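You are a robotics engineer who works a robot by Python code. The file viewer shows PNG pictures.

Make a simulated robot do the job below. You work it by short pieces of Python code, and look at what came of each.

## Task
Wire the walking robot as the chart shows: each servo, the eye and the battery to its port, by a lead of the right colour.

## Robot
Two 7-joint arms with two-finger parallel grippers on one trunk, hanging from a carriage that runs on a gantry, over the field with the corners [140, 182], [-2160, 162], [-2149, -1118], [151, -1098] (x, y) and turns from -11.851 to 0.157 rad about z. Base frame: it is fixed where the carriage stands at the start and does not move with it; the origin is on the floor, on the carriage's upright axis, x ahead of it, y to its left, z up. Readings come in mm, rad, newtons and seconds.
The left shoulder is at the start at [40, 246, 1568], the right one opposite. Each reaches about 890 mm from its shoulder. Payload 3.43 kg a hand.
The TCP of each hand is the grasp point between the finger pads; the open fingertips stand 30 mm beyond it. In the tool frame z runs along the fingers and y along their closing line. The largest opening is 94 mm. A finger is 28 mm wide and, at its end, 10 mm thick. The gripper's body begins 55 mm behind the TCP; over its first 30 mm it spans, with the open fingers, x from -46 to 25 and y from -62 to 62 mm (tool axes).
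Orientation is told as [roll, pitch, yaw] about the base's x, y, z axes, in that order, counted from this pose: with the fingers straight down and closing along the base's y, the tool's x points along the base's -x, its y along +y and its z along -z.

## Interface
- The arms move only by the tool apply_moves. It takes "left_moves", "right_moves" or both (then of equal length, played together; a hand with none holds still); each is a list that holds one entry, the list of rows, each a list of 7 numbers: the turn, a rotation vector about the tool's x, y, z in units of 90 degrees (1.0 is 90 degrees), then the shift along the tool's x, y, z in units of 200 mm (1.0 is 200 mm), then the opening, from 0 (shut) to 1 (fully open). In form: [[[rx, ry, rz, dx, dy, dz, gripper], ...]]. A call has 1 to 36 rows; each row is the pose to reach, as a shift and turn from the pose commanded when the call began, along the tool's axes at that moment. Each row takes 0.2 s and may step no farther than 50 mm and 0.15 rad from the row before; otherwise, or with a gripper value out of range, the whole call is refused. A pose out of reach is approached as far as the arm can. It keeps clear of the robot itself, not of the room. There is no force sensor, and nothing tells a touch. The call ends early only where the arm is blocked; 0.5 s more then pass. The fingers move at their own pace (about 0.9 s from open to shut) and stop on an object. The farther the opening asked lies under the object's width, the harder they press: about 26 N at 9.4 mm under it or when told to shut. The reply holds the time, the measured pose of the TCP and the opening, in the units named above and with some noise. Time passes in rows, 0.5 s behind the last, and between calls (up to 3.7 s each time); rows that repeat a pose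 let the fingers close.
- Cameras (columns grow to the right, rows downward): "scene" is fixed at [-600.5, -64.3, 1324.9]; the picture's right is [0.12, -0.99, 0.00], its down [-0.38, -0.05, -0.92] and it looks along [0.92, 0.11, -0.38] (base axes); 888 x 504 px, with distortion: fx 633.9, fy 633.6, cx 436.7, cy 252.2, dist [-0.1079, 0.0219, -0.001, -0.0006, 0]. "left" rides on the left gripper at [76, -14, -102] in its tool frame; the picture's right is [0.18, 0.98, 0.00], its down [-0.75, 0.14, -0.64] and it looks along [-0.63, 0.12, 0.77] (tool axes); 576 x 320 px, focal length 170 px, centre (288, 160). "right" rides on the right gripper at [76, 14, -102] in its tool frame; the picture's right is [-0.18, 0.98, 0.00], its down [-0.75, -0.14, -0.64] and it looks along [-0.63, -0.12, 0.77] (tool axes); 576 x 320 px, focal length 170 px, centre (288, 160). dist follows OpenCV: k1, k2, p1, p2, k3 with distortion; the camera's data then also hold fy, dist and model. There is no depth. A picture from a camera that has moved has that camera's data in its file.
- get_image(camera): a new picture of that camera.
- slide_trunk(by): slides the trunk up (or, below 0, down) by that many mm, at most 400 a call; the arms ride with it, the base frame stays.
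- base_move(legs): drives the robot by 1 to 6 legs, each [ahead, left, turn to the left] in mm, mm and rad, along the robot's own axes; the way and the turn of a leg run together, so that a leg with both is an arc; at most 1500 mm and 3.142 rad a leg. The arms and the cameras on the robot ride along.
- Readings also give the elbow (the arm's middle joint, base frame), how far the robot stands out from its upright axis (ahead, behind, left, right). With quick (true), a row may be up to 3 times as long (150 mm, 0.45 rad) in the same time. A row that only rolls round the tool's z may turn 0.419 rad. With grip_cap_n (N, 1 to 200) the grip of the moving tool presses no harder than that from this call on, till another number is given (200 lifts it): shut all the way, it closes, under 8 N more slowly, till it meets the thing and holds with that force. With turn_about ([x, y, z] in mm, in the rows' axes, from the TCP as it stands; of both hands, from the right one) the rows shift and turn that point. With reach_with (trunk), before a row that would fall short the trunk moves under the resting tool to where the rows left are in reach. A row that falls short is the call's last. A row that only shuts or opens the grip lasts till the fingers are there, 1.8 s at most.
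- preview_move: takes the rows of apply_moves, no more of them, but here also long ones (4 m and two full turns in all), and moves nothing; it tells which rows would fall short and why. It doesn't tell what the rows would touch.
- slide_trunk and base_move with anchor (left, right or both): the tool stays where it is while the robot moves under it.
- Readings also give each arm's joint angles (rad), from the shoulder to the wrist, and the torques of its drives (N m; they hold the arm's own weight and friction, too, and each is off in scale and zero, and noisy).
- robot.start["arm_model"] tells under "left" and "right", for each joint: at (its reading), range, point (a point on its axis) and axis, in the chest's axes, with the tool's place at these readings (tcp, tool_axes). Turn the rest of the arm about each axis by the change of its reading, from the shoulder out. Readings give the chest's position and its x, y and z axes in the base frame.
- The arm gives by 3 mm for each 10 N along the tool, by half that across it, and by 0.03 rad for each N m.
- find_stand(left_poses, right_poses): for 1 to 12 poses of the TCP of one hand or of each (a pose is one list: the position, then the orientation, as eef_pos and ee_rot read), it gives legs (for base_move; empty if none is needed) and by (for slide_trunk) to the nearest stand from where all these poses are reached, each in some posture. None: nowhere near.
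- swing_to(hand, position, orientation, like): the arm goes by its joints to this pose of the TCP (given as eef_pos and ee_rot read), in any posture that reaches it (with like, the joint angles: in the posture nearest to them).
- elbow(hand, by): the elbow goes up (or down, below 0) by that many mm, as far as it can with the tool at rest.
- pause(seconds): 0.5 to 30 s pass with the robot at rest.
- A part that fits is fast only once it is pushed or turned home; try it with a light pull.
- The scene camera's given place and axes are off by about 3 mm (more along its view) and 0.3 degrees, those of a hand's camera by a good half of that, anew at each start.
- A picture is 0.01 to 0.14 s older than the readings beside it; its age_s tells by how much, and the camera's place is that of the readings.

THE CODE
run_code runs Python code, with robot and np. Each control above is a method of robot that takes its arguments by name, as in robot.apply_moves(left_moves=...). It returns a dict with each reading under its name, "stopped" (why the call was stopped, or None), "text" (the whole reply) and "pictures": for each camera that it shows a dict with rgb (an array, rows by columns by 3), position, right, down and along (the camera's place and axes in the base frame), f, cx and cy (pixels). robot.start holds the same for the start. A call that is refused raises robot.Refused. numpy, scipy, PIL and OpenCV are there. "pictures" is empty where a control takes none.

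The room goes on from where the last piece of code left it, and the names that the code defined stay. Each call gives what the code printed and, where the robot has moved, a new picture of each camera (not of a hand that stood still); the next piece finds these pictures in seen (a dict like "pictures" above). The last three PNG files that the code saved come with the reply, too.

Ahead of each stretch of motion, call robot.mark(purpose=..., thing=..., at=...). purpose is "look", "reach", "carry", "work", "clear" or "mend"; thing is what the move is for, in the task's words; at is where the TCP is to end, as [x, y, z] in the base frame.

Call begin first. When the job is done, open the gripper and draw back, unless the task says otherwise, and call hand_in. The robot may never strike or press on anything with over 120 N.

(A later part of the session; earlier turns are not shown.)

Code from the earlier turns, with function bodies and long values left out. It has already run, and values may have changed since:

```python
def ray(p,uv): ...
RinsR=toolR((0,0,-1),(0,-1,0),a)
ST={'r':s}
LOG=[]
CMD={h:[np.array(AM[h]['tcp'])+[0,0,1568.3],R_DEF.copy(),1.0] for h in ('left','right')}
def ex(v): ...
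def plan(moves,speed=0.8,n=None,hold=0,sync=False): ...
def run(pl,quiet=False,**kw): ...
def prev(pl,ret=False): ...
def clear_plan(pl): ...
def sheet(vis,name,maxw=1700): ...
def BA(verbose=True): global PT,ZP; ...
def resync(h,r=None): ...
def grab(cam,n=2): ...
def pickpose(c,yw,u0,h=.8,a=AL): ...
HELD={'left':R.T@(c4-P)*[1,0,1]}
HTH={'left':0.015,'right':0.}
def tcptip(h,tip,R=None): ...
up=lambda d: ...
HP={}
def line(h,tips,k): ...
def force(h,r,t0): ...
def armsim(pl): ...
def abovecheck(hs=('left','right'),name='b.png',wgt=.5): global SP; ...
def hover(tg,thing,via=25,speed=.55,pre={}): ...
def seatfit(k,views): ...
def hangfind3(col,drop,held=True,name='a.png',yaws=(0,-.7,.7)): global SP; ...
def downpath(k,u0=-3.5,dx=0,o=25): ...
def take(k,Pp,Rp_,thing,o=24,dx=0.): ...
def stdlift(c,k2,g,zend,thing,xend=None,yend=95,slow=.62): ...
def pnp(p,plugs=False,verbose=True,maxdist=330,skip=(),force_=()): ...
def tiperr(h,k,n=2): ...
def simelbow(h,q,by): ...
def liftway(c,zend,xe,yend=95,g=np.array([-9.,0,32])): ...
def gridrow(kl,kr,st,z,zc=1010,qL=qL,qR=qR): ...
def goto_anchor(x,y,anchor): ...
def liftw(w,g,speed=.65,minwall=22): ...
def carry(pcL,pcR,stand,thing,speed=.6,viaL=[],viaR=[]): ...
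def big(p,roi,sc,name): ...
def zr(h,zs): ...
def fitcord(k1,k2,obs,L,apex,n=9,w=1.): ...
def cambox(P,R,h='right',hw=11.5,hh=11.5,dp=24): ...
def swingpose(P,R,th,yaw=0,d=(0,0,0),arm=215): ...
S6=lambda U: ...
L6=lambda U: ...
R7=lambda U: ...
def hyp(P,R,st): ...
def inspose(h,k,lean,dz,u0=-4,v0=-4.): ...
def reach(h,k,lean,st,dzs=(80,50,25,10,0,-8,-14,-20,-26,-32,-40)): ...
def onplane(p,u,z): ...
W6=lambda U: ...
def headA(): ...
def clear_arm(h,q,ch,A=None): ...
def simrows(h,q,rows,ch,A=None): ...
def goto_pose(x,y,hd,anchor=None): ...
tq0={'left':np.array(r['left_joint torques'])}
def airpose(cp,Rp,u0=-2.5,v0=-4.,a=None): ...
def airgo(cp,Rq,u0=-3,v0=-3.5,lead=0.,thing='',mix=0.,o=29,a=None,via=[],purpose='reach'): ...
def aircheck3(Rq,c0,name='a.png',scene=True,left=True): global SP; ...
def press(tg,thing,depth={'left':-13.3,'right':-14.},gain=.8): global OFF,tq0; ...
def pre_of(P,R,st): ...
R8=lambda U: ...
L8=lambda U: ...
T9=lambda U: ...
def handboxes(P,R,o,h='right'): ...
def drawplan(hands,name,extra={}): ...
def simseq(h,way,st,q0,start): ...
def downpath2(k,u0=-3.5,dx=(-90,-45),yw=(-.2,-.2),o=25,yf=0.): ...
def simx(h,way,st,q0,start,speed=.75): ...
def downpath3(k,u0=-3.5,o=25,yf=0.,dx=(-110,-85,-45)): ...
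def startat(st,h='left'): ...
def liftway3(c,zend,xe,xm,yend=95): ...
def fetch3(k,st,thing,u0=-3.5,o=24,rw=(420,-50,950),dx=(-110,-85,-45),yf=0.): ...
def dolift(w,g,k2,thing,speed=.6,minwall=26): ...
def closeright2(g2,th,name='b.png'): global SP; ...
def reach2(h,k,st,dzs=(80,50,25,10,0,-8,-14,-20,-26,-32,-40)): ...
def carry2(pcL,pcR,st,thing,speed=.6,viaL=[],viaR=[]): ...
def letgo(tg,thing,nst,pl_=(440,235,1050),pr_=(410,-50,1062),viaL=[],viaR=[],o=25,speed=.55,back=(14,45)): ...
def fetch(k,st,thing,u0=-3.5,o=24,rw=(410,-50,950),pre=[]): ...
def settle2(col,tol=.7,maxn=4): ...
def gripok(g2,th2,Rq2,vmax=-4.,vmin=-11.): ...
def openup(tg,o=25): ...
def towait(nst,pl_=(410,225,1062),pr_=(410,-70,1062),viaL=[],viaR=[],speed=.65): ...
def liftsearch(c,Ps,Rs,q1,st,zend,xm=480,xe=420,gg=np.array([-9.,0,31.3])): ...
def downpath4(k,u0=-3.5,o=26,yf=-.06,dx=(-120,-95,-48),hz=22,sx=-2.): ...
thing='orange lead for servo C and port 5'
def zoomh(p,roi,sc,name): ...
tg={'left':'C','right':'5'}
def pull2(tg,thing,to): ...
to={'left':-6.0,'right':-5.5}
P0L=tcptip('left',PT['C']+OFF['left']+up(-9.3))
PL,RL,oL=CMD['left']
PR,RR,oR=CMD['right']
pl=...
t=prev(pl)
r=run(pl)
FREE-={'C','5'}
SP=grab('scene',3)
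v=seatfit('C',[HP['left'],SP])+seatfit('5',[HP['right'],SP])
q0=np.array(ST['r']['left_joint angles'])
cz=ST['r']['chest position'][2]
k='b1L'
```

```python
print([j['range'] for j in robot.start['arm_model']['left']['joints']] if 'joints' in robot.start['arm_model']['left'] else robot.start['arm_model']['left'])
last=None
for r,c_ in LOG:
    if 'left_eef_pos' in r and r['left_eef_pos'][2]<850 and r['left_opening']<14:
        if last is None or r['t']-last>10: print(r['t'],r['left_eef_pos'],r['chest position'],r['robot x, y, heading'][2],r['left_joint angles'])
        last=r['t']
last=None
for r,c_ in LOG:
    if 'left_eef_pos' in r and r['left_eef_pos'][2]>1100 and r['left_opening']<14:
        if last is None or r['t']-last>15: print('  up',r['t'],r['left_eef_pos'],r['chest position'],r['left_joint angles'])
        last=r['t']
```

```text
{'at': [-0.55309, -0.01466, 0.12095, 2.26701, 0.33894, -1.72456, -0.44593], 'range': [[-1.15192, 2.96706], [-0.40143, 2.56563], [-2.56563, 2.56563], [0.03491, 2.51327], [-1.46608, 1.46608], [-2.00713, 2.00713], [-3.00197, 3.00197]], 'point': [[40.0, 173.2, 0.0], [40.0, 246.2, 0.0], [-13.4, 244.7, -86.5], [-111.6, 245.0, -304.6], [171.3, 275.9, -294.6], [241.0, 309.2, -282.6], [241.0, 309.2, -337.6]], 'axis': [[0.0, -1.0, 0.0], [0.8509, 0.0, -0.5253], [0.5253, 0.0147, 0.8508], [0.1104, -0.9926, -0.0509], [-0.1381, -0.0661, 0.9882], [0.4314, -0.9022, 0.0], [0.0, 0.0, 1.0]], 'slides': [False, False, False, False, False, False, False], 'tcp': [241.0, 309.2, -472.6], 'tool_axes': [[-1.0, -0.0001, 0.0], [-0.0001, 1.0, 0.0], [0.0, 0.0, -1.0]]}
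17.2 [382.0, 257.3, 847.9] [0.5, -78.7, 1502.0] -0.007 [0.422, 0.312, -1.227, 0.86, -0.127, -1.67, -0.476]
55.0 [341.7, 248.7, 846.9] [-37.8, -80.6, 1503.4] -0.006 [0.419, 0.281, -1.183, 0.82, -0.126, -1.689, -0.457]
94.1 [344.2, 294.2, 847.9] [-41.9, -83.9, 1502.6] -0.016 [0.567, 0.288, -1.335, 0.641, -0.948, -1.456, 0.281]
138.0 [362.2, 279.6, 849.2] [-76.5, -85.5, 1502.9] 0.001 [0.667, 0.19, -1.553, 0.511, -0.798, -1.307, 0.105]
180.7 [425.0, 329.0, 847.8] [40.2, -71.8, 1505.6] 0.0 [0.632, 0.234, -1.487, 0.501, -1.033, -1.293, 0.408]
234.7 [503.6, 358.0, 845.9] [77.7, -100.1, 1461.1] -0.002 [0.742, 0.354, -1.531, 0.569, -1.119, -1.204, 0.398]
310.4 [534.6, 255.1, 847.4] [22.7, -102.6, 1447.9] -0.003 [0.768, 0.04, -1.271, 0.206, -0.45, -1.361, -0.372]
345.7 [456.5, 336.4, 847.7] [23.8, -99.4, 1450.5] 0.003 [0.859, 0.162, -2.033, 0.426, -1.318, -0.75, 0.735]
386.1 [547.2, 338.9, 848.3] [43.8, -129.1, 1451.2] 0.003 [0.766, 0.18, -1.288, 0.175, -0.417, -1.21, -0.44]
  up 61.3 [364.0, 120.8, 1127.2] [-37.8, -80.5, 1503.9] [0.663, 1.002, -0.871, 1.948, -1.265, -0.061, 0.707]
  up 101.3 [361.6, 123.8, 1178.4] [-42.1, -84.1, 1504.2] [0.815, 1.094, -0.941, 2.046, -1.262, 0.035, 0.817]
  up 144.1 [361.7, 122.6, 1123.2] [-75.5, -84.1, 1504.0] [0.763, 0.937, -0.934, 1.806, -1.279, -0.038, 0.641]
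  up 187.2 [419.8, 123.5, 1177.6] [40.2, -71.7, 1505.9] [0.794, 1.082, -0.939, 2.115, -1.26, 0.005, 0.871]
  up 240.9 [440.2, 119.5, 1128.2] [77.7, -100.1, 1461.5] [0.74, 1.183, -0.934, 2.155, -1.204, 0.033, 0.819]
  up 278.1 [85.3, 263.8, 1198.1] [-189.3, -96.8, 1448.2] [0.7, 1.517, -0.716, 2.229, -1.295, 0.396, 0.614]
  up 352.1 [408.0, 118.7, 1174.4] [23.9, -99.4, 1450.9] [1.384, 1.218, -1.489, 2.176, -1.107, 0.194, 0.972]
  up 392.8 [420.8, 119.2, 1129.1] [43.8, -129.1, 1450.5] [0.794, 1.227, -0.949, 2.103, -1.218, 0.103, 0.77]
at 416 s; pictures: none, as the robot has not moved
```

```python
nst=(42,-108,0)
resync('left'); resync('right'); PR,RR,oR=CMD['right']
Pw,Rw=pre_of((410,-70,1055),RinsR,nst); print(Pw)
pl=plan({'right':[(PR+[6,-24,40],RR,27),(Pw,Rw,32)]},speed=.65); t=prev(pl); print(t,clear_plan(pl),simrows('right',np.array(ST['r']['right_joint angles']),pl['right'],ST['r']['chest position'])[1])
assert 'every row' in t and 'short' not in t
robot.mark(purpose='clear',thing=thing,at=Pw.tolist()); r=run(pl)
thing='blue lead for servo D and port 6'; k='b1L'
Pp,Rp_=fetch(k,nst,thing)
```

```text
[ 219.13   -6.65 1055.  ]
every row is in reach {'right': {'table': 144, 'wallx': 339, 'wally': 429, 'sill': 281, 'walker': 53, 'chart': 275}} {'table': 255, 'wallx': 309, 'wally': 482, 'sill': 303, 'walker': 164, 'chart': 380}
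right [ 218.9   -7.4 1055.1] err [-0.23 -0.75  0.1 ] rot err [-3. -0. -6.] open 31.3 q [0.935, 0.473, -1.351, 1.883, -1.105, -0.389, 1.119] el [209.9, -422.2, 1271.2]
t 419.2 chest [-139.6, -97.5, 1452.3] stopped None
left [ 428.7  234.7 1011.5] err [ 0.35 -2.14 -0.15] rot err [-0. -1. -4.] open 25.0 q [0.977, 1.234, -1.461, 1.703, -1.009, 0.241, 0.264] el [205.7, 444.7, 1377.2]
right [ 407.5  -71.3 1055.4] err [-1.76 -1.27  0.4 ] rot err [-1. -2. -6.] open 31.6 q [0.935, 0.473, -1.351, 1.885, -1.105, -0.389, 1.121] el [336.9, -481.2, 1271.0]
t 421.0 chest [41.0, -106.4, 1452.3] stopped None
[[1.0, -0.0044, 0.0003], [0.0044, 1.0, -0.0001], [-0.0003, 0.0001, 1.0]]
{'left': {'table': 37, 'wallx': 95, 'wally': 199, 'sill': 259, 'walker': 136, 'chart': 87}, 'right': {'table': 98, 'wallx': 158, 'wally': 608, 'sill': 96, 'walker': 127, 'chart': 422}} {'left': ([1.09, 0.22, -2.31, 0.93, -1.44, -0.48, 1.11], [371.0, 191.0, 1280.0], 155), 'right': ([0.81, 0.38, -1.46, 1.6, -0.86, -0.4, 0.83], [318.0, -452.0, 1230.0], 173)} {'table': 106, 'wallx': 61, 'wally': 67, 'sill': 98, 'walker': 164, 'chart': 162} every row is in reach
left [472.  283.2 886.3] err [-0.96 -0.51  0.12] rot err [-2. -3. -2.] open 23.8 q [1.07, 0.248, -2.234, 0.918, -1.456, -0.546, 1.082] el [366.5, 198.7, 1274.7]
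right [409.7 -51.  950.2] err [-0.3 -1.   0.2] rot err [-2. -1. -3.] open 31.6 q [0.803, 0.382, -1.45, 1.606, -0.869, -0.403, 0.829] el [316.8, -453.8, 1227.4]
t 425.9 chest [41.3, -106.4, 1452.9] stopped None
left pnp [ 0. -0.  0.  0.  0.  0.]  []
b1L [473.36 311.46 823.85] -0.023 move [  0.79   5.82 -37.72]
at 426 s; pictures: scene, right, left, a.png
```

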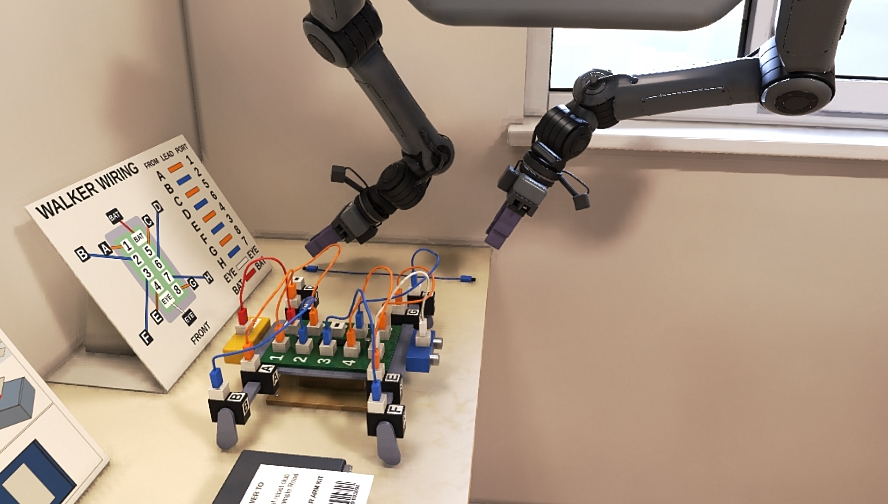

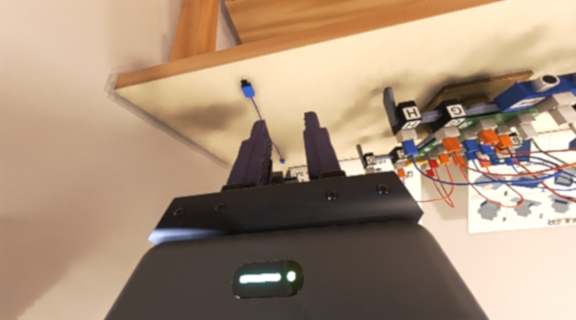

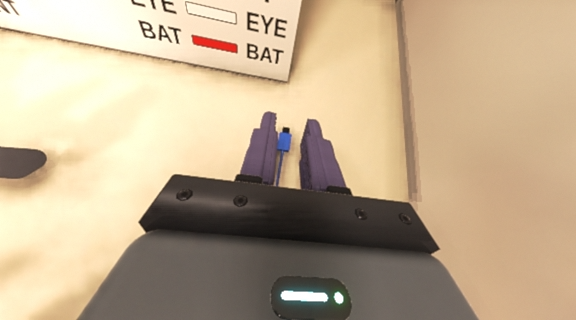

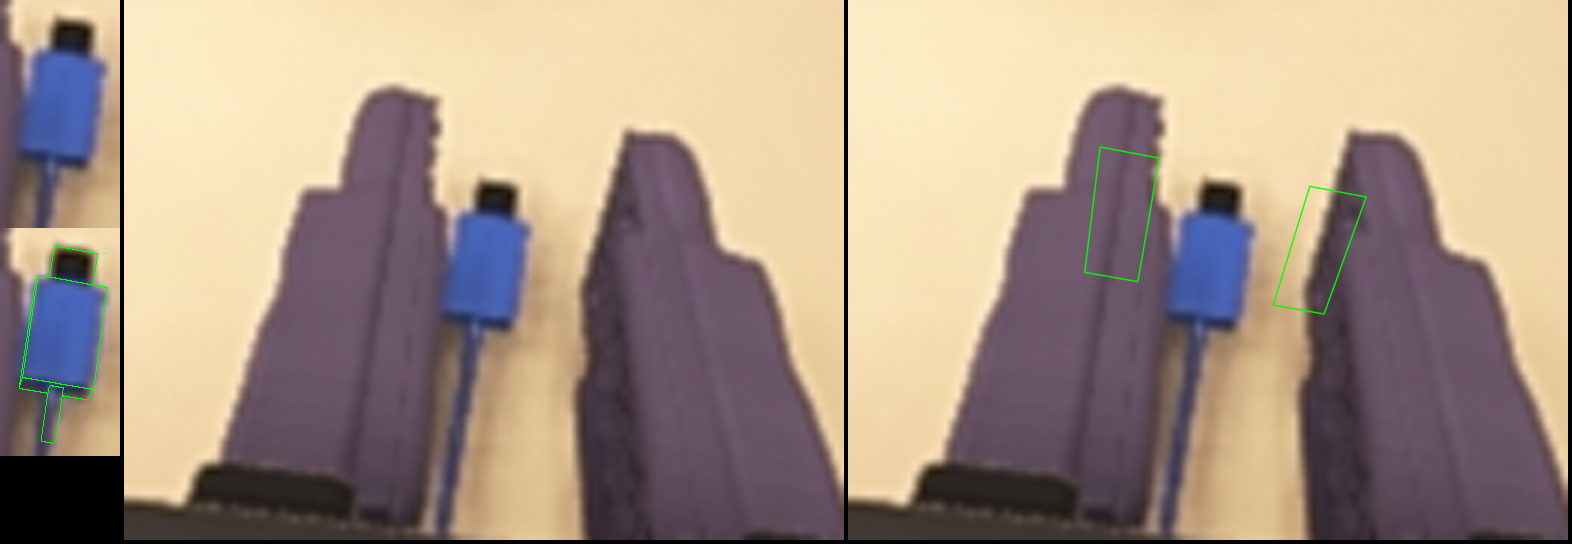

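```python
c,g=take(k,Pp,Rp_,thing,o=24)
lw=liftway(c,1154,412,g=g+[.5,0,.4]); st_=(*ST['r']['chest position'][:2],0,ST['r']['chest position'][2])
qs2,xs2,w2,gap2,cl2=simx('left',lw,st_,np.array(ST['r']['left_joint angles']),CMD['left'][:2],.6); print(qs2[-1],w2,gap2,cl2)
assert w2<.01 and qs2[-1,1]>0
r=stdlift(c,'b1R',g,1154,thing,xend=412)
```

```text
{'left': ([0.89, 0.04, -2.4, 0.46, -1.36, -0.44, 0.95], [332.0, 130.0, 1221.0], 168)} every row is in reach
[0.878, 0.075, -2.243, 0.459, -1.368, -0.586, 0.88] 23.8
c1 height 1.42 u0 -3.42 side -0.09 yaw diff -0.006 g [-10.4   -0.09  31.86]
opening 13.0
[ 1.53  1.28 -1.67  2.22 -1.04  0.21  0.97] 8.259231705451449e-05 163.39473333823017 {'table': 64, 'wallx': 66, 'wally': 57, 'sill': 102, 'walker': 148, 'chart': 162}
30 {'left': {'table': 7, 'wallx': 96, 'wally': 193, 'sill': 218, 'walker': 131, 'chart': 68}} {'left': ([1.54, 1.28, -1.68, 2.22, -1.04, 0.21, 0.97], [210.0, 455.0, 1445.0], 163)} every row is in reach
arm clearance {'table': 65, 'wallx': 69, 'wally': 57, 'sill': 102, 'walker': 147, 'chart': 162}
left [ 410.6  119.4 1175.6] err [-1.4  -0.3  -1.39] rot err [ 6. -2.  1.] open 12.9 q [1.513, 1.285, -1.642, 2.231, -1.054, 0.209, 0.976] el [208.9, 451.9, 1437.5]
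t 434.6 chest [42.3, -107.2, 1450.5] stopped None
at 435 s; pictures: scene, left, a.png
```

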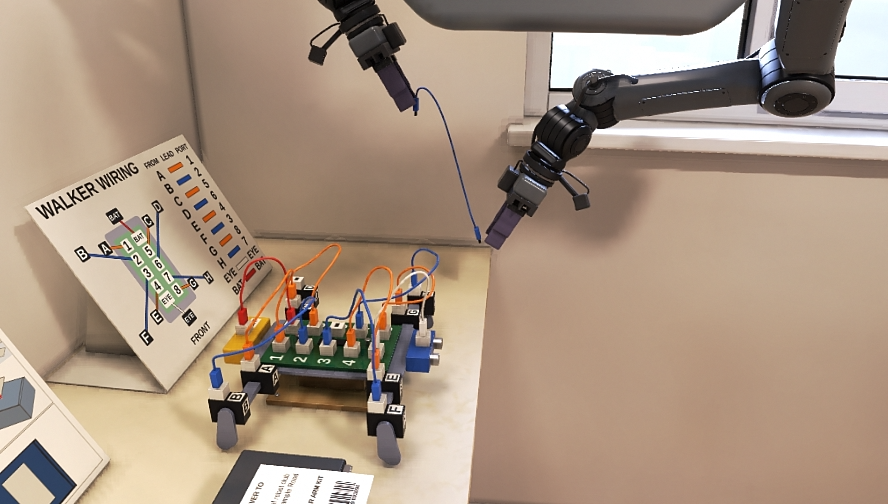

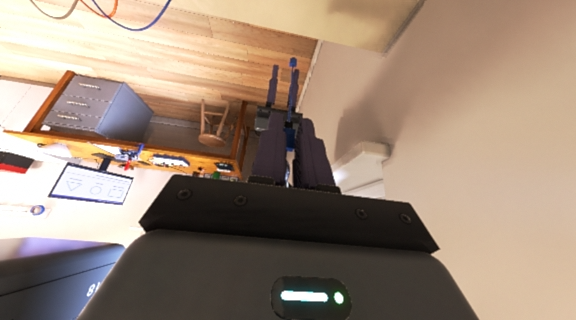

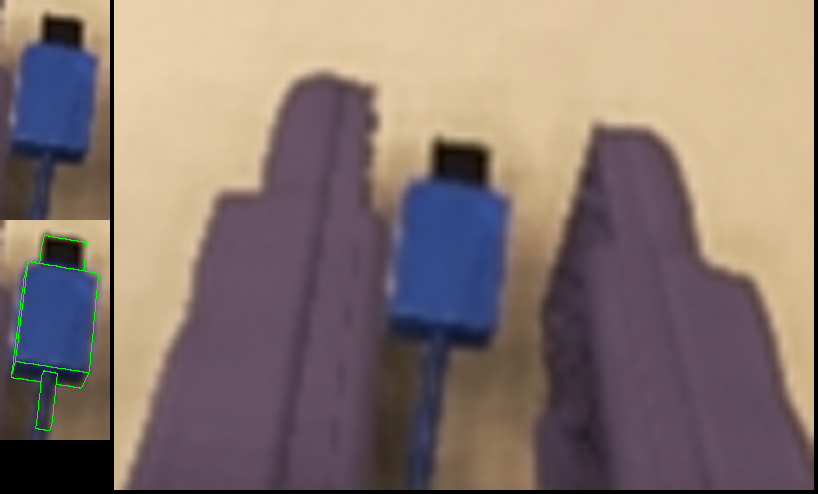

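```python
settle2('b'); cp,Rq=hangfind3('b',236,yaws=(0,-.7,.7),name='b.png'); print(HELD,HTH)
```

```text
[23.46 22.32 20.96 20.85 20.85] 441.1
left held [-10.74   0.19  32.13] th 0.018 tip [-1.88  0.19 46.87] sd [0.11 0.14 0.13 0.01] 8.7
  try 0 9.8 [414.78  50.72 915.88] yaw 0.22 u [ 0.02 -0.01 -1.  ]
  try -0.7 12.7 [414.98  50.71 916.18] yaw -0.89 u [ 0.05 -0.06 -1.  ]
  try 0.7 9.8 [414.82  50.72 915.92] yaw 0.23 u [ 0.03 -0.   -1.  ]
{'left': array([-10.74,   0.19,  32.13]), 'right': array([-3.65,  0.04, 28.72])} {'left': np.float64(0.01793706758529015), 'right': np.float64(-0.012960150754092532)}
at 441 s; pictures: scene, b.png
```

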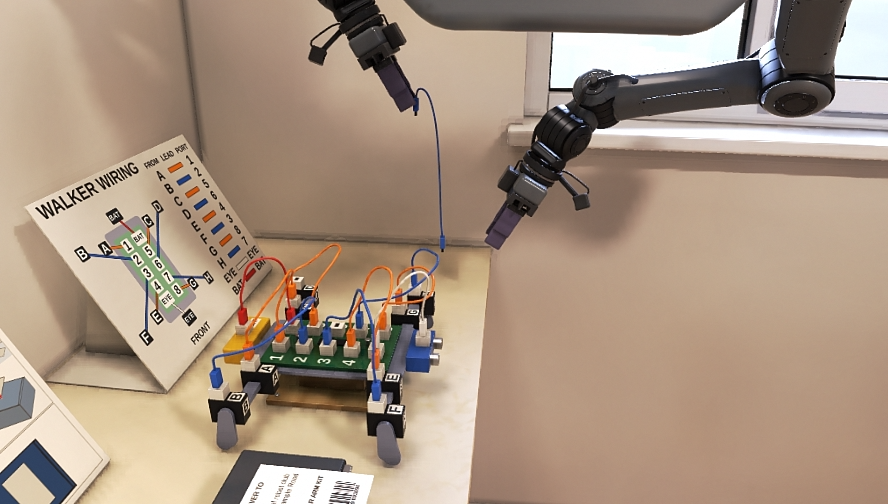

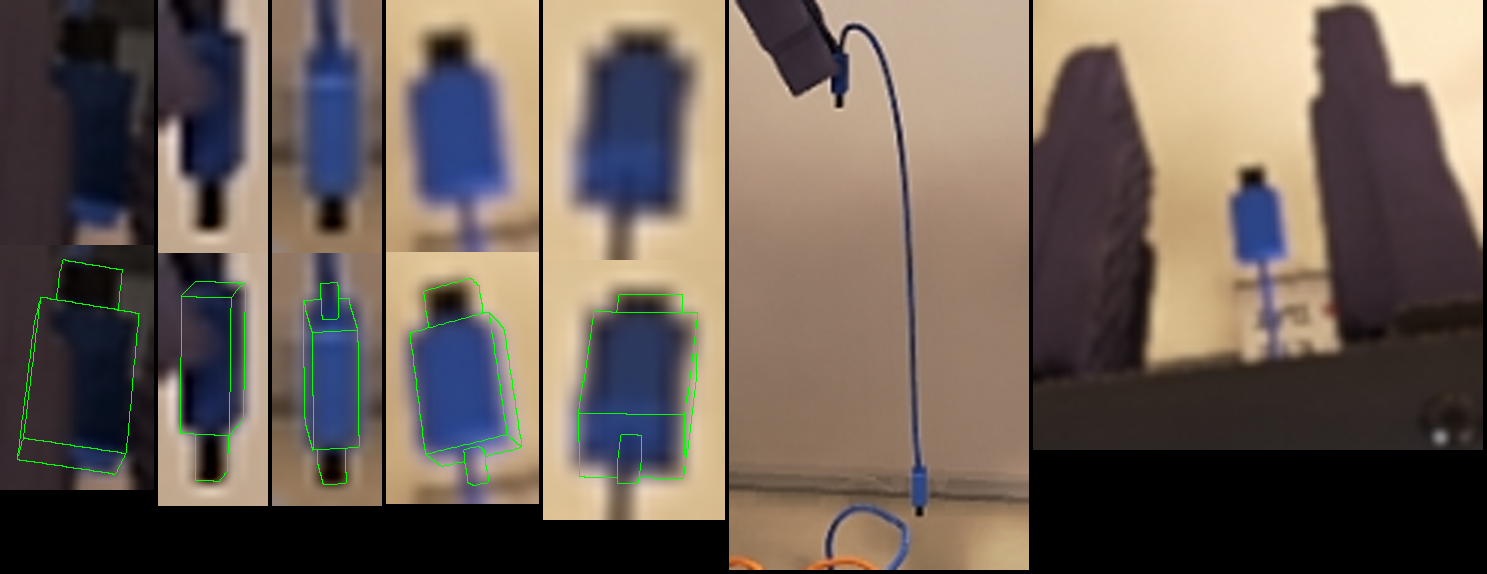

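```python
Pa,Ra=airpose(cp,Rq,-4.2,-7)
pr=plan({'right':[(Pa+Rq[:,2]*30+up(2),Ra,31),(Pa+Rq[:,2]*8,Ra,29),(Pa,Ra,29)]},speed=.5)
qr,clr,wr,ptr=simrows('right',np.array(ST['r']['right_joint angles']),pr['right'],ST['r']['chest position']); print(qr[-1],clr,wr)
assert min(clr.values())>30 and wr<.01
cp,Rq=airgo(cp,Rq,u0=-4.2,v0=-7,lead=.5,thing=thing)
cp,Rq2,g2,th2=aircheck3(Rq,cp)
ok=gripok(g2,th2,Rq2,vmax=-6.2); print(ok)
if ok: closeright2(g2,th2)
```

```text
[ 0.88  0.09 -1.51  1.29 -0.92 -0.3   0.67] {'table': 197, 'wallx': 112, 'wally': 575, 'sill': 77, 'walker': 183, 'chart': 436} 8.881514983152866e-06
{'right': {'table': 86, 'wallx': 132, 'wally': 518, 'sill': 74, 'walker': 112, 'chart': 332}} {'right': ([0.88, 0.09, -1.51, 1.29, -0.92, -0.3, 0.67], [344.0, -354.0, 1235.0], 173)} every row is in reach
right [416.   37.5 938.2] err [-1.78  2.18 -1.1 ] rot err [ 1. -1.  5.] open 29.5 q [0.878, 0.086, -1.517, 1.278, -0.911, -0.291, 0.663] el [342.3, -354.3, 1237.9]
t 442.8 chest [41.7, -106.4, 1452.3] stopped None
[np.float64(9.2), np.float64(9.2), np.float64(10.5)]
plug [414.86  54.61 914.86   0.     0.05  -0.02] g [-2.71 -1.63 29.48] u0 -5.2 v0 -6.3 th 0.001 rot off (plug axes) [ 0.    0.06 -0.02] [0.04 0.09 0.08 0.01 0.01 0.  ]
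True
opening 13.0
right held [-3.5   0.12 29.07] th -0.021 tip [ 4.78  0.12 44.15] sd [0.15 0.09 0.13 0.01] 10.9
right held [-3.55  0.1  29.05] th -0.016 tip [ 4.81  0.1  44.08] sd [0.15 0.09 0.13 0.01] 10.9
right held [-3.46  0.1  29.1 ] th -0.021 tip [ 4.82  0.1  44.17] sd [0.15 0.09 0.13 0.01] 10.9
right held [-3.44  0.13 29.06] th -0.022 tip [ 4.83  0.13 44.14] sd [0.15 0.1  0.13 0.01] 11.0
u0 -4.2 v0 -6.0
at 443 s; pictures: scene, right, a.png, b.png
```

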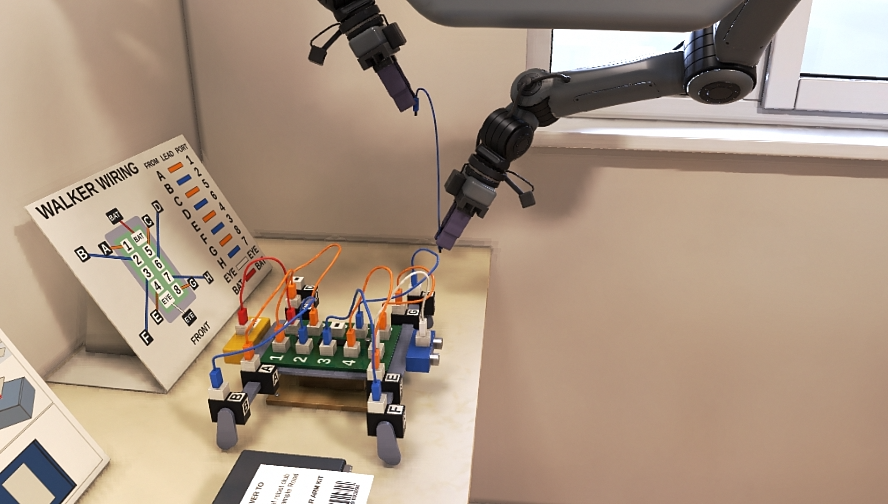

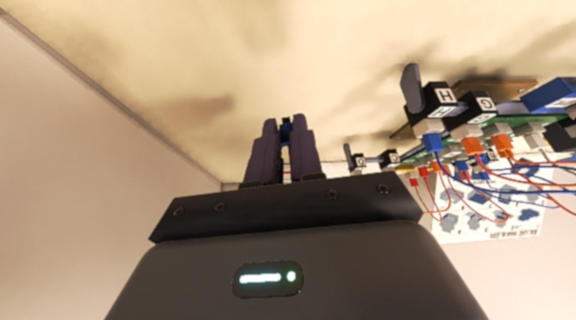

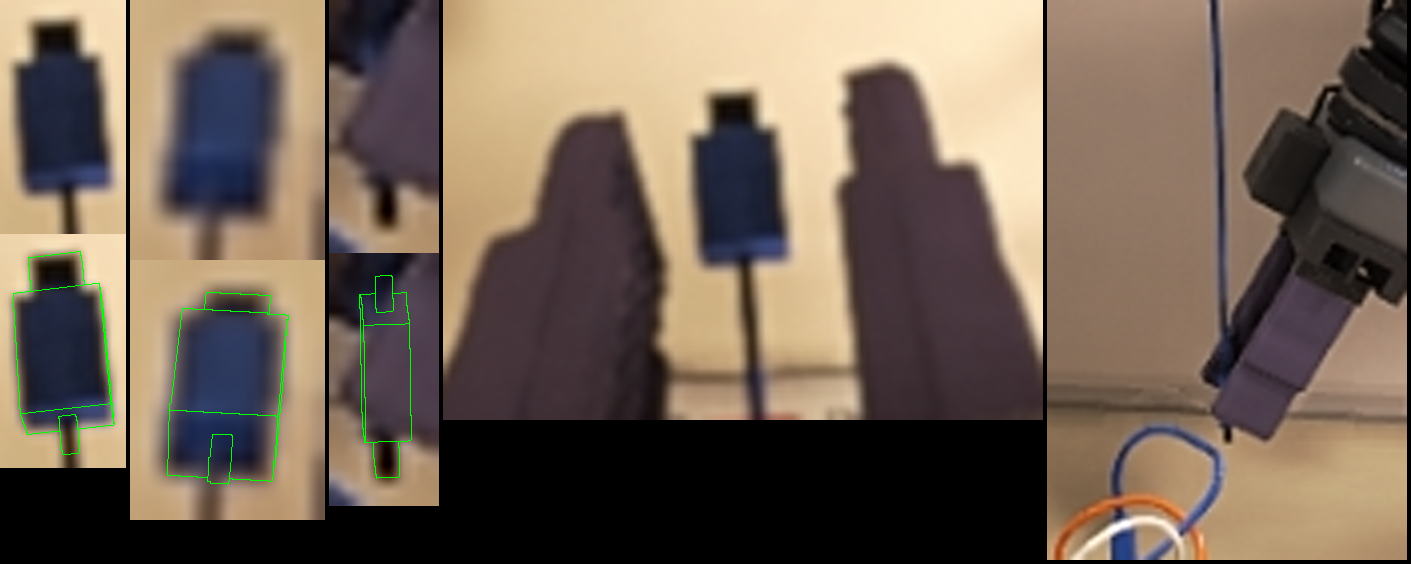

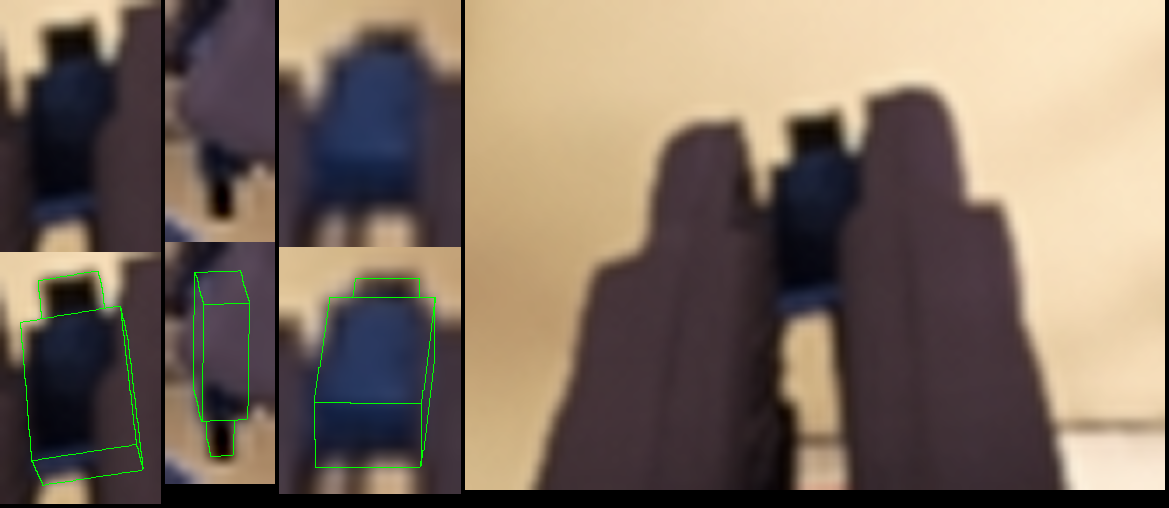

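```python
for st in ((-90,-98,.145),(-110,-98,.145),(-130,-98,.145),(-150,-98,.145),(-170,-98,.145)):
    A=ex([0,0,st[2]]); ch=np.array([st[0],st[1],1452.]); out=[]
    for h,k_,q in (('left','D',[.9,1.13,-1.52,1.64,-.88,.18,.28]),('right','6',[.79,-.077,-1.6,1.34,-.75,-.61,1.07])):
        qs,cl,w,pts=simrows(h,np.array(q),[(*tcptip(h,PT[k_]+up(z)),0) for z in (100,60,20,-14)],ch,A); out.append((qs[-1].round(2).tolist(),min(cl.values()),round(w,3)))
    print(st,reach2('left','D',st),reach2('right','6',st),out)
SP=grab('scene',3)
for x in (150,170,190,210):
    d=ray(SP,np.array([335.,244.])) ; d=np.ravel(d); print((SP['position']+d*(x-SP['position'][0])/d[0]).round())
```

```text
(-90, -98, 0.145) ok ok [([0.89, 1.08, -1.54, 1.48, -0.87, 0.28, 0.18], 36, np.float64(0.0)), ([0.71, -0.0, -1.66, 1.48, -0.69, -0.71, 1.07], 94, np.float64(0.0))]
(-110, -98, 0.145) ok ok [([0.92, 1.03, -1.53, 1.41, -0.9, 0.3, 0.17], 41, np.float64(0.0)), ([0.73, 0.0, -1.63, 1.45, -0.7, -0.68, 1.05], 94, np.float64(0.0))]
(-130, -98, 0.145) ok ok [([0.94, 0.98, -1.53, 1.34, -0.93, 0.32, 0.16], 47, np.float64(0.0)), ([0.74, 0.01, -1.61, 1.41, -0.72, -0.64, 1.03], 94, np.float64(0.0))]
(-150, -98, 0.145) ok ok [([0.97, 0.92, -1.54, 1.25, -0.95, 0.34, 0.14], 55, np.float64(0.0)), ([0.76, 0.01, -1.59, 1.37, -0.73, -0.6, 1.01], 94, np.float64(0.0))]
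(-170, -98, 0.145) ok ok [([1.0, 0.86, -1.54, 1.16, -0.98, 0.37, 0.11], 63, np.float64(0.0)), ([0.78, 0.0, -1.56, 1.33, -0.74, -0.57, 0.99], 94, np.float64(0.0))]
[ 150.  164. 1012.]
[ 170.  170. 1004.]
[190. 176. 996.]
[210. 182. 987.]
at 443 s; pictures: scene
```

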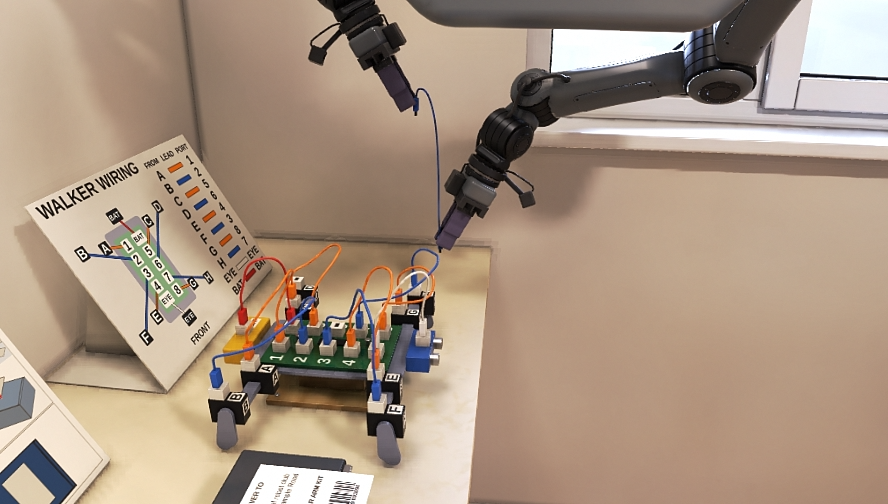

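```python
st=(-150,-98,.145)
r=carry2((251,256,1022),(133,152,1030),st,thing)
svR=(HELD['right'].copy(),HTH['right'])
abovecheck(name='a.png',wgt=.4)
print(HELD,HTH); big(SP,(220,130,480,370),6,'s.png')
```

```text
{'left': {'table': 191, 'wallx': 64, 'wally': 227, 'sill': 215, 'walker': 230, 'chart': 147}, 'right': {'table': 90, 'wallx': 142, 'wally': 476, 'sill': 90, 'walker': 114, 'chart': 332}} {'left': ([1.35, 1.08, -1.81, 1.58, -0.95, 0.4, 0.37], [263.0, 424.0, 1404.0], 185), 'right': ([0.87, 0.03, -1.39, 1.67, -1.15, -0.69, 1.37], [343.0, -333.0, 1237.0], 172)} {'left': {'table': 299, 'wallx': 70, 'wally': 58, 'sill': 298, 'walker': 298, 'chart': 197}, 'right': {'table': 201, 'wallx': 121, 'wally': 528, 'sill': 85, 'walker': 181, 'chart': 434}} every row is in reach
left [ 494.6  210.  1046.1] err [0.17 0.68 2.1 ] rot err [-4.  3.  7.] open 12.9 q [1.323, 1.086, -1.768, 1.569, -0.969, 0.401, 0.367] el [261.2, 423.4, 1402.2]
right [ 357.1   82.9 1053.1] err [ 0.6   1.29 -0.69] rot err [-1.  5.  2.] open 12.9 q [0.871, 0.026, -1.389, 1.662, -1.152, -0.682, 1.368] el [345.0, -334.1, 1238.1]
t 445.7 chest [41.7, -106.4, 1452.5] stopped None
left [ 249.9  282.9 1044.4] err [1.35 2.9  1.1 ] rot err [-2.  1.  6.] open 12.9 q [1.323, 1.087, -1.768, 1.569, -0.969, 0.4, 0.363] el [-13.2, 458.5, 1402.0]
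right [ 132.6  132.8 1052.5] err [ 1.61 -0.53 -0.59] rot err [-4.  3.  4.] open 12.9 q [0.871, 0.028, -1.389, 1.662, -1.152, -0.681, 1.367] el [182.6, -275.8, 1238.9]
t 447.5 chest [-152.6, -99.1, 1451.8] stopped None
[[0.9897, 0.1431, -0.0002], [-0.1431, 0.9897, 0.0001], [0.0002, 0.0, 1.0]]
left pnp [ 0.51 -0.84  0.36 -0.21 -0.25 -0.21] [] ['D', '6']
left held [-10.12   0.19  31.31] th 0.008 tip [-1.4   0.19 46.14] sd [0.11 0.1  0.12 0.01] 9.9
   tip change [ 0.47  0.   -0.73]
right pnp [ 0.98  0.25  0.71  0.05 -0.32 -0.06] [] ['6']
right held [-3.53 -0.11 29.48] th -0.029 tip [ 4.63 -0.11 44.62] sd [0.21 0.12 0.2  0.02] 11.2
   tip change [-0.15 -0.22  0.47]
{'left': array([-10.49,   0.19,  31.8 ]), 'right': array([-3.51,  0.03, 29.24])} {'left': np.float64(0.013914087368024597), 'right': np.float64(-0.02431285926510742)}
at 448 s; pictures: scene, right, left, a.png, s.png
```

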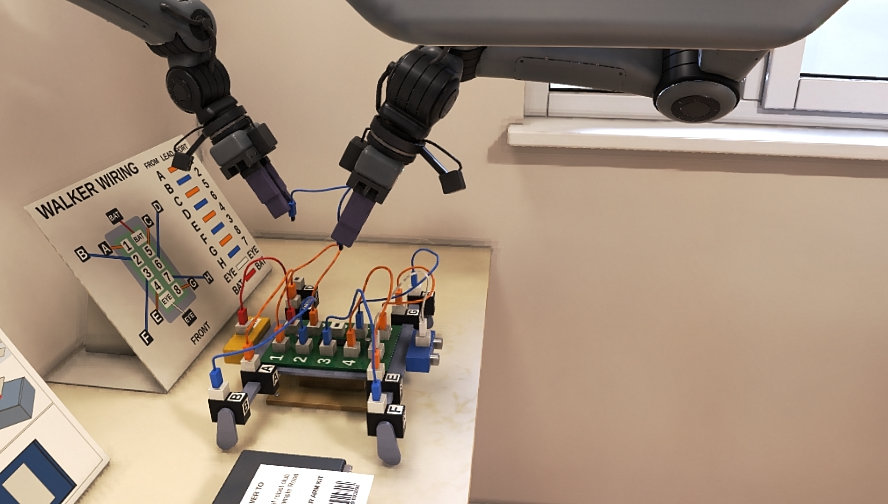

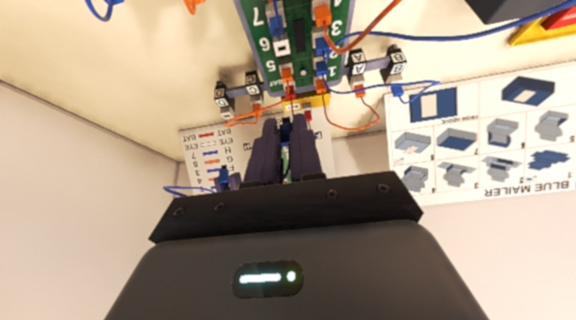

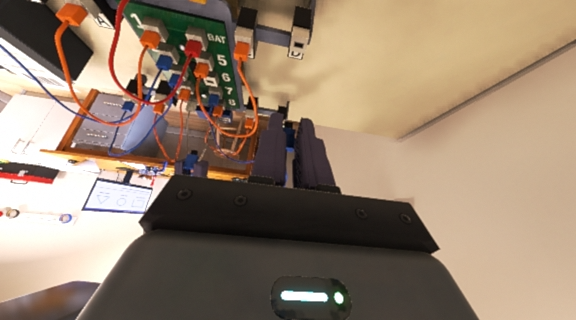

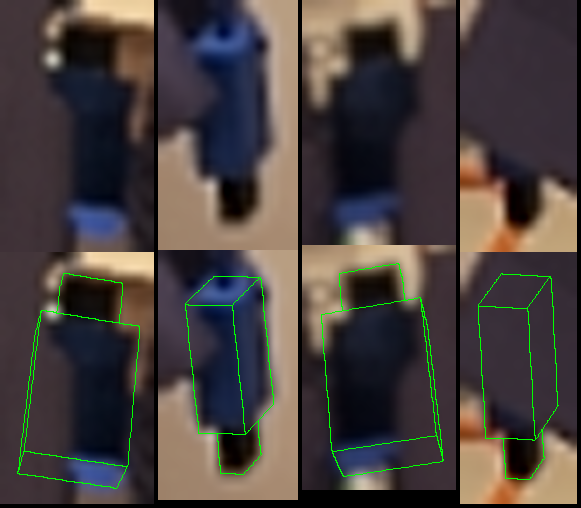

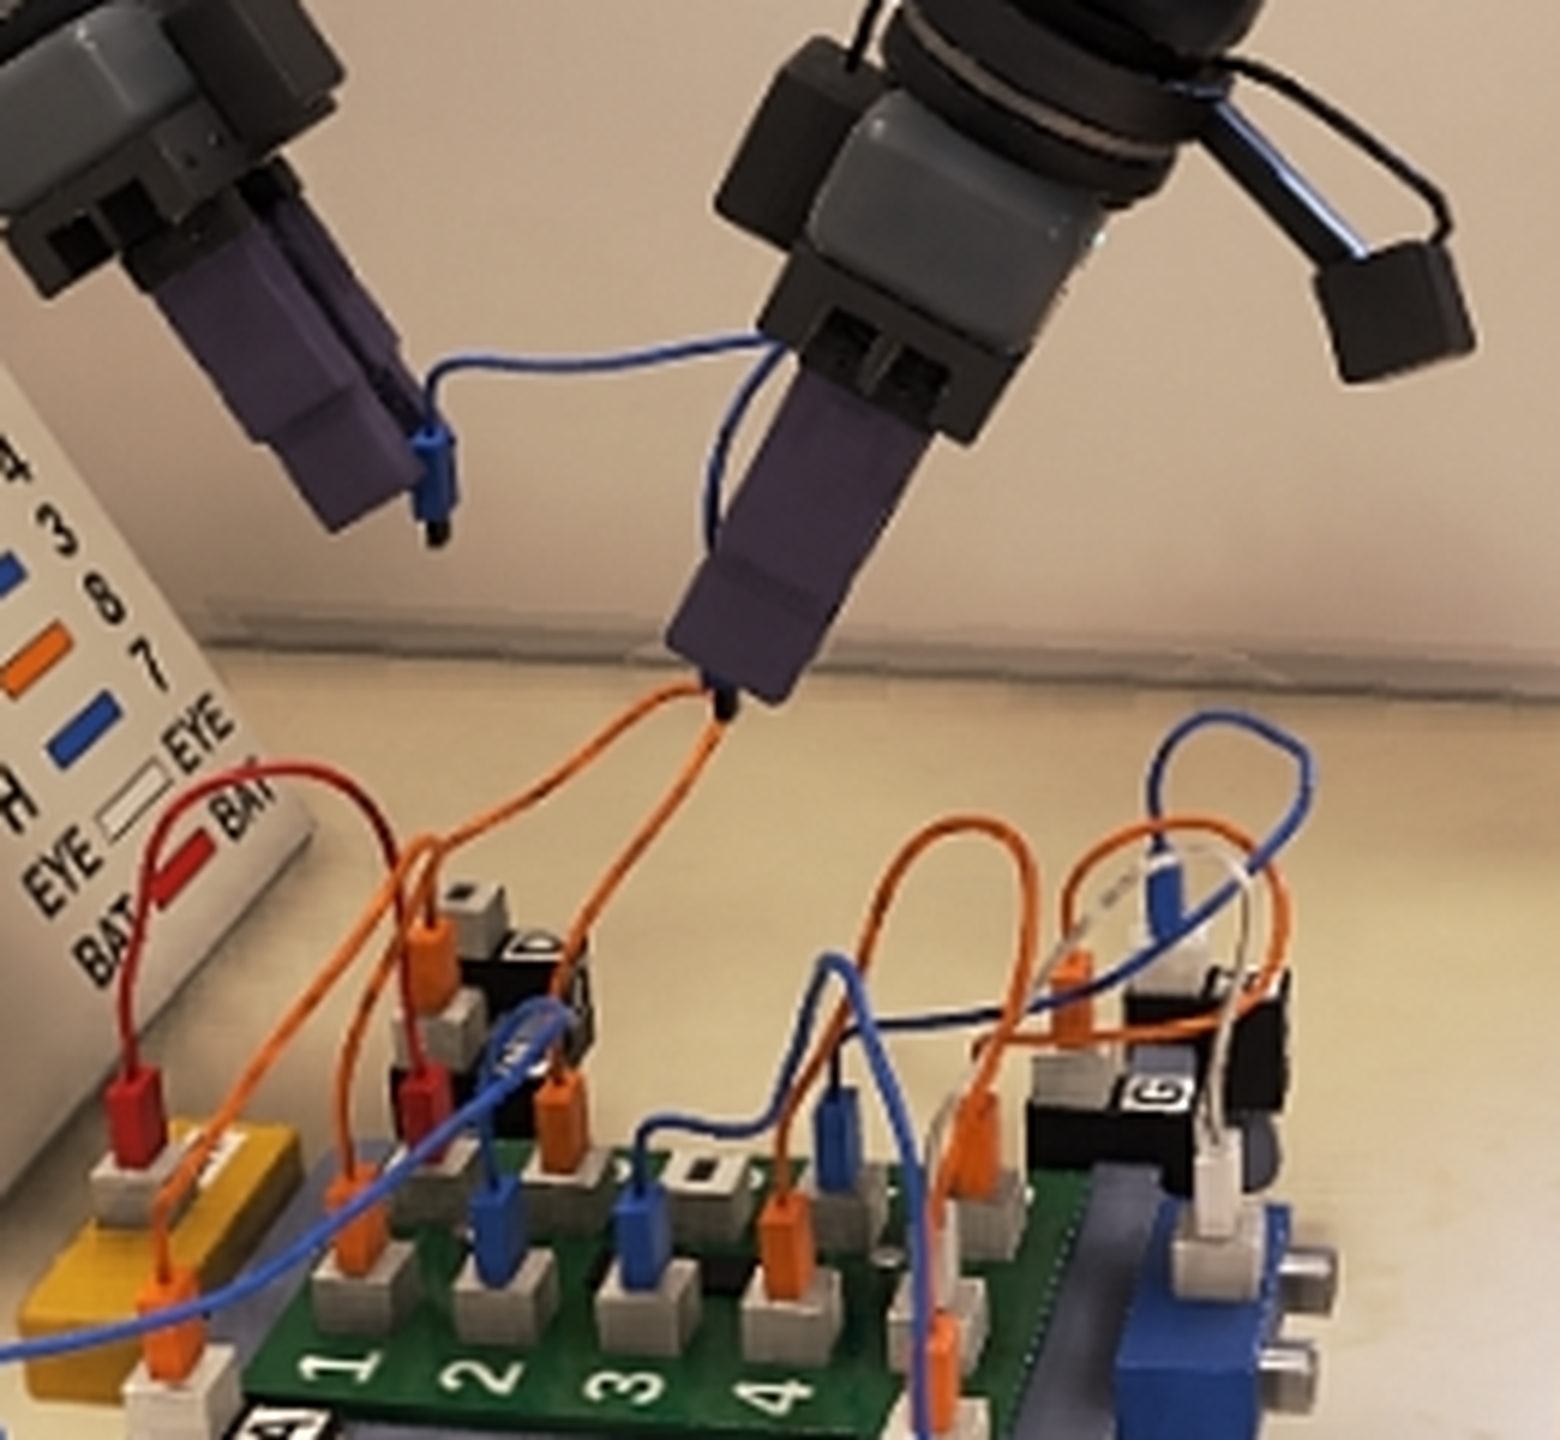

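```python
tg={'left':'D','right':'6'}
es=hover(tg,thing,via=22,speed=.5,pre={'right':[tcptip('right',PT['6']+[1,-5,65])],'left':[tcptip('left',PT['D']+[0,-1,55])]})
big(SP,(220,200,480,420),6,'s.png')
```

```text
{'left': ([1.17, 0.95, -1.82, 1.35, -0.82, 0.42, 0.28], [13.0, 435.0, 1359.0], 191), 'right': ([0.77, 0.01, -1.55, 1.41, -0.8, -0.63, 1.05], [153.0, -275.0, 1210.0], 169)} every row is in reach
left [252.1 285.8 954.8] err [1.01 0.76 1.08] rot err [0. 3. 1.] open 12.9 q [1.161, 0.953, -1.798, 1.339, -0.834, 0.415, 0.271] el [13.9, 435.8, 1357.1]
right [130.  146.2 946.5] err [-0.65  0.42 -1.32] rot err [-0.  4.  2.] open 12.9 q [0.761, 0.007, -1.536, 1.41, -0.798, -0.632, 1.038] el [149.5, -275.6, 1206.8]
t 450.3 chest [-152.9, -99.1, 1451.8] stopped None
left D tip [0.78 0.44 6.94] ['D']
right 6 tip [-0.39  0.67  5.72] ['D']
at 450 s; pictures: scene, right, left, a.png, s.png
```

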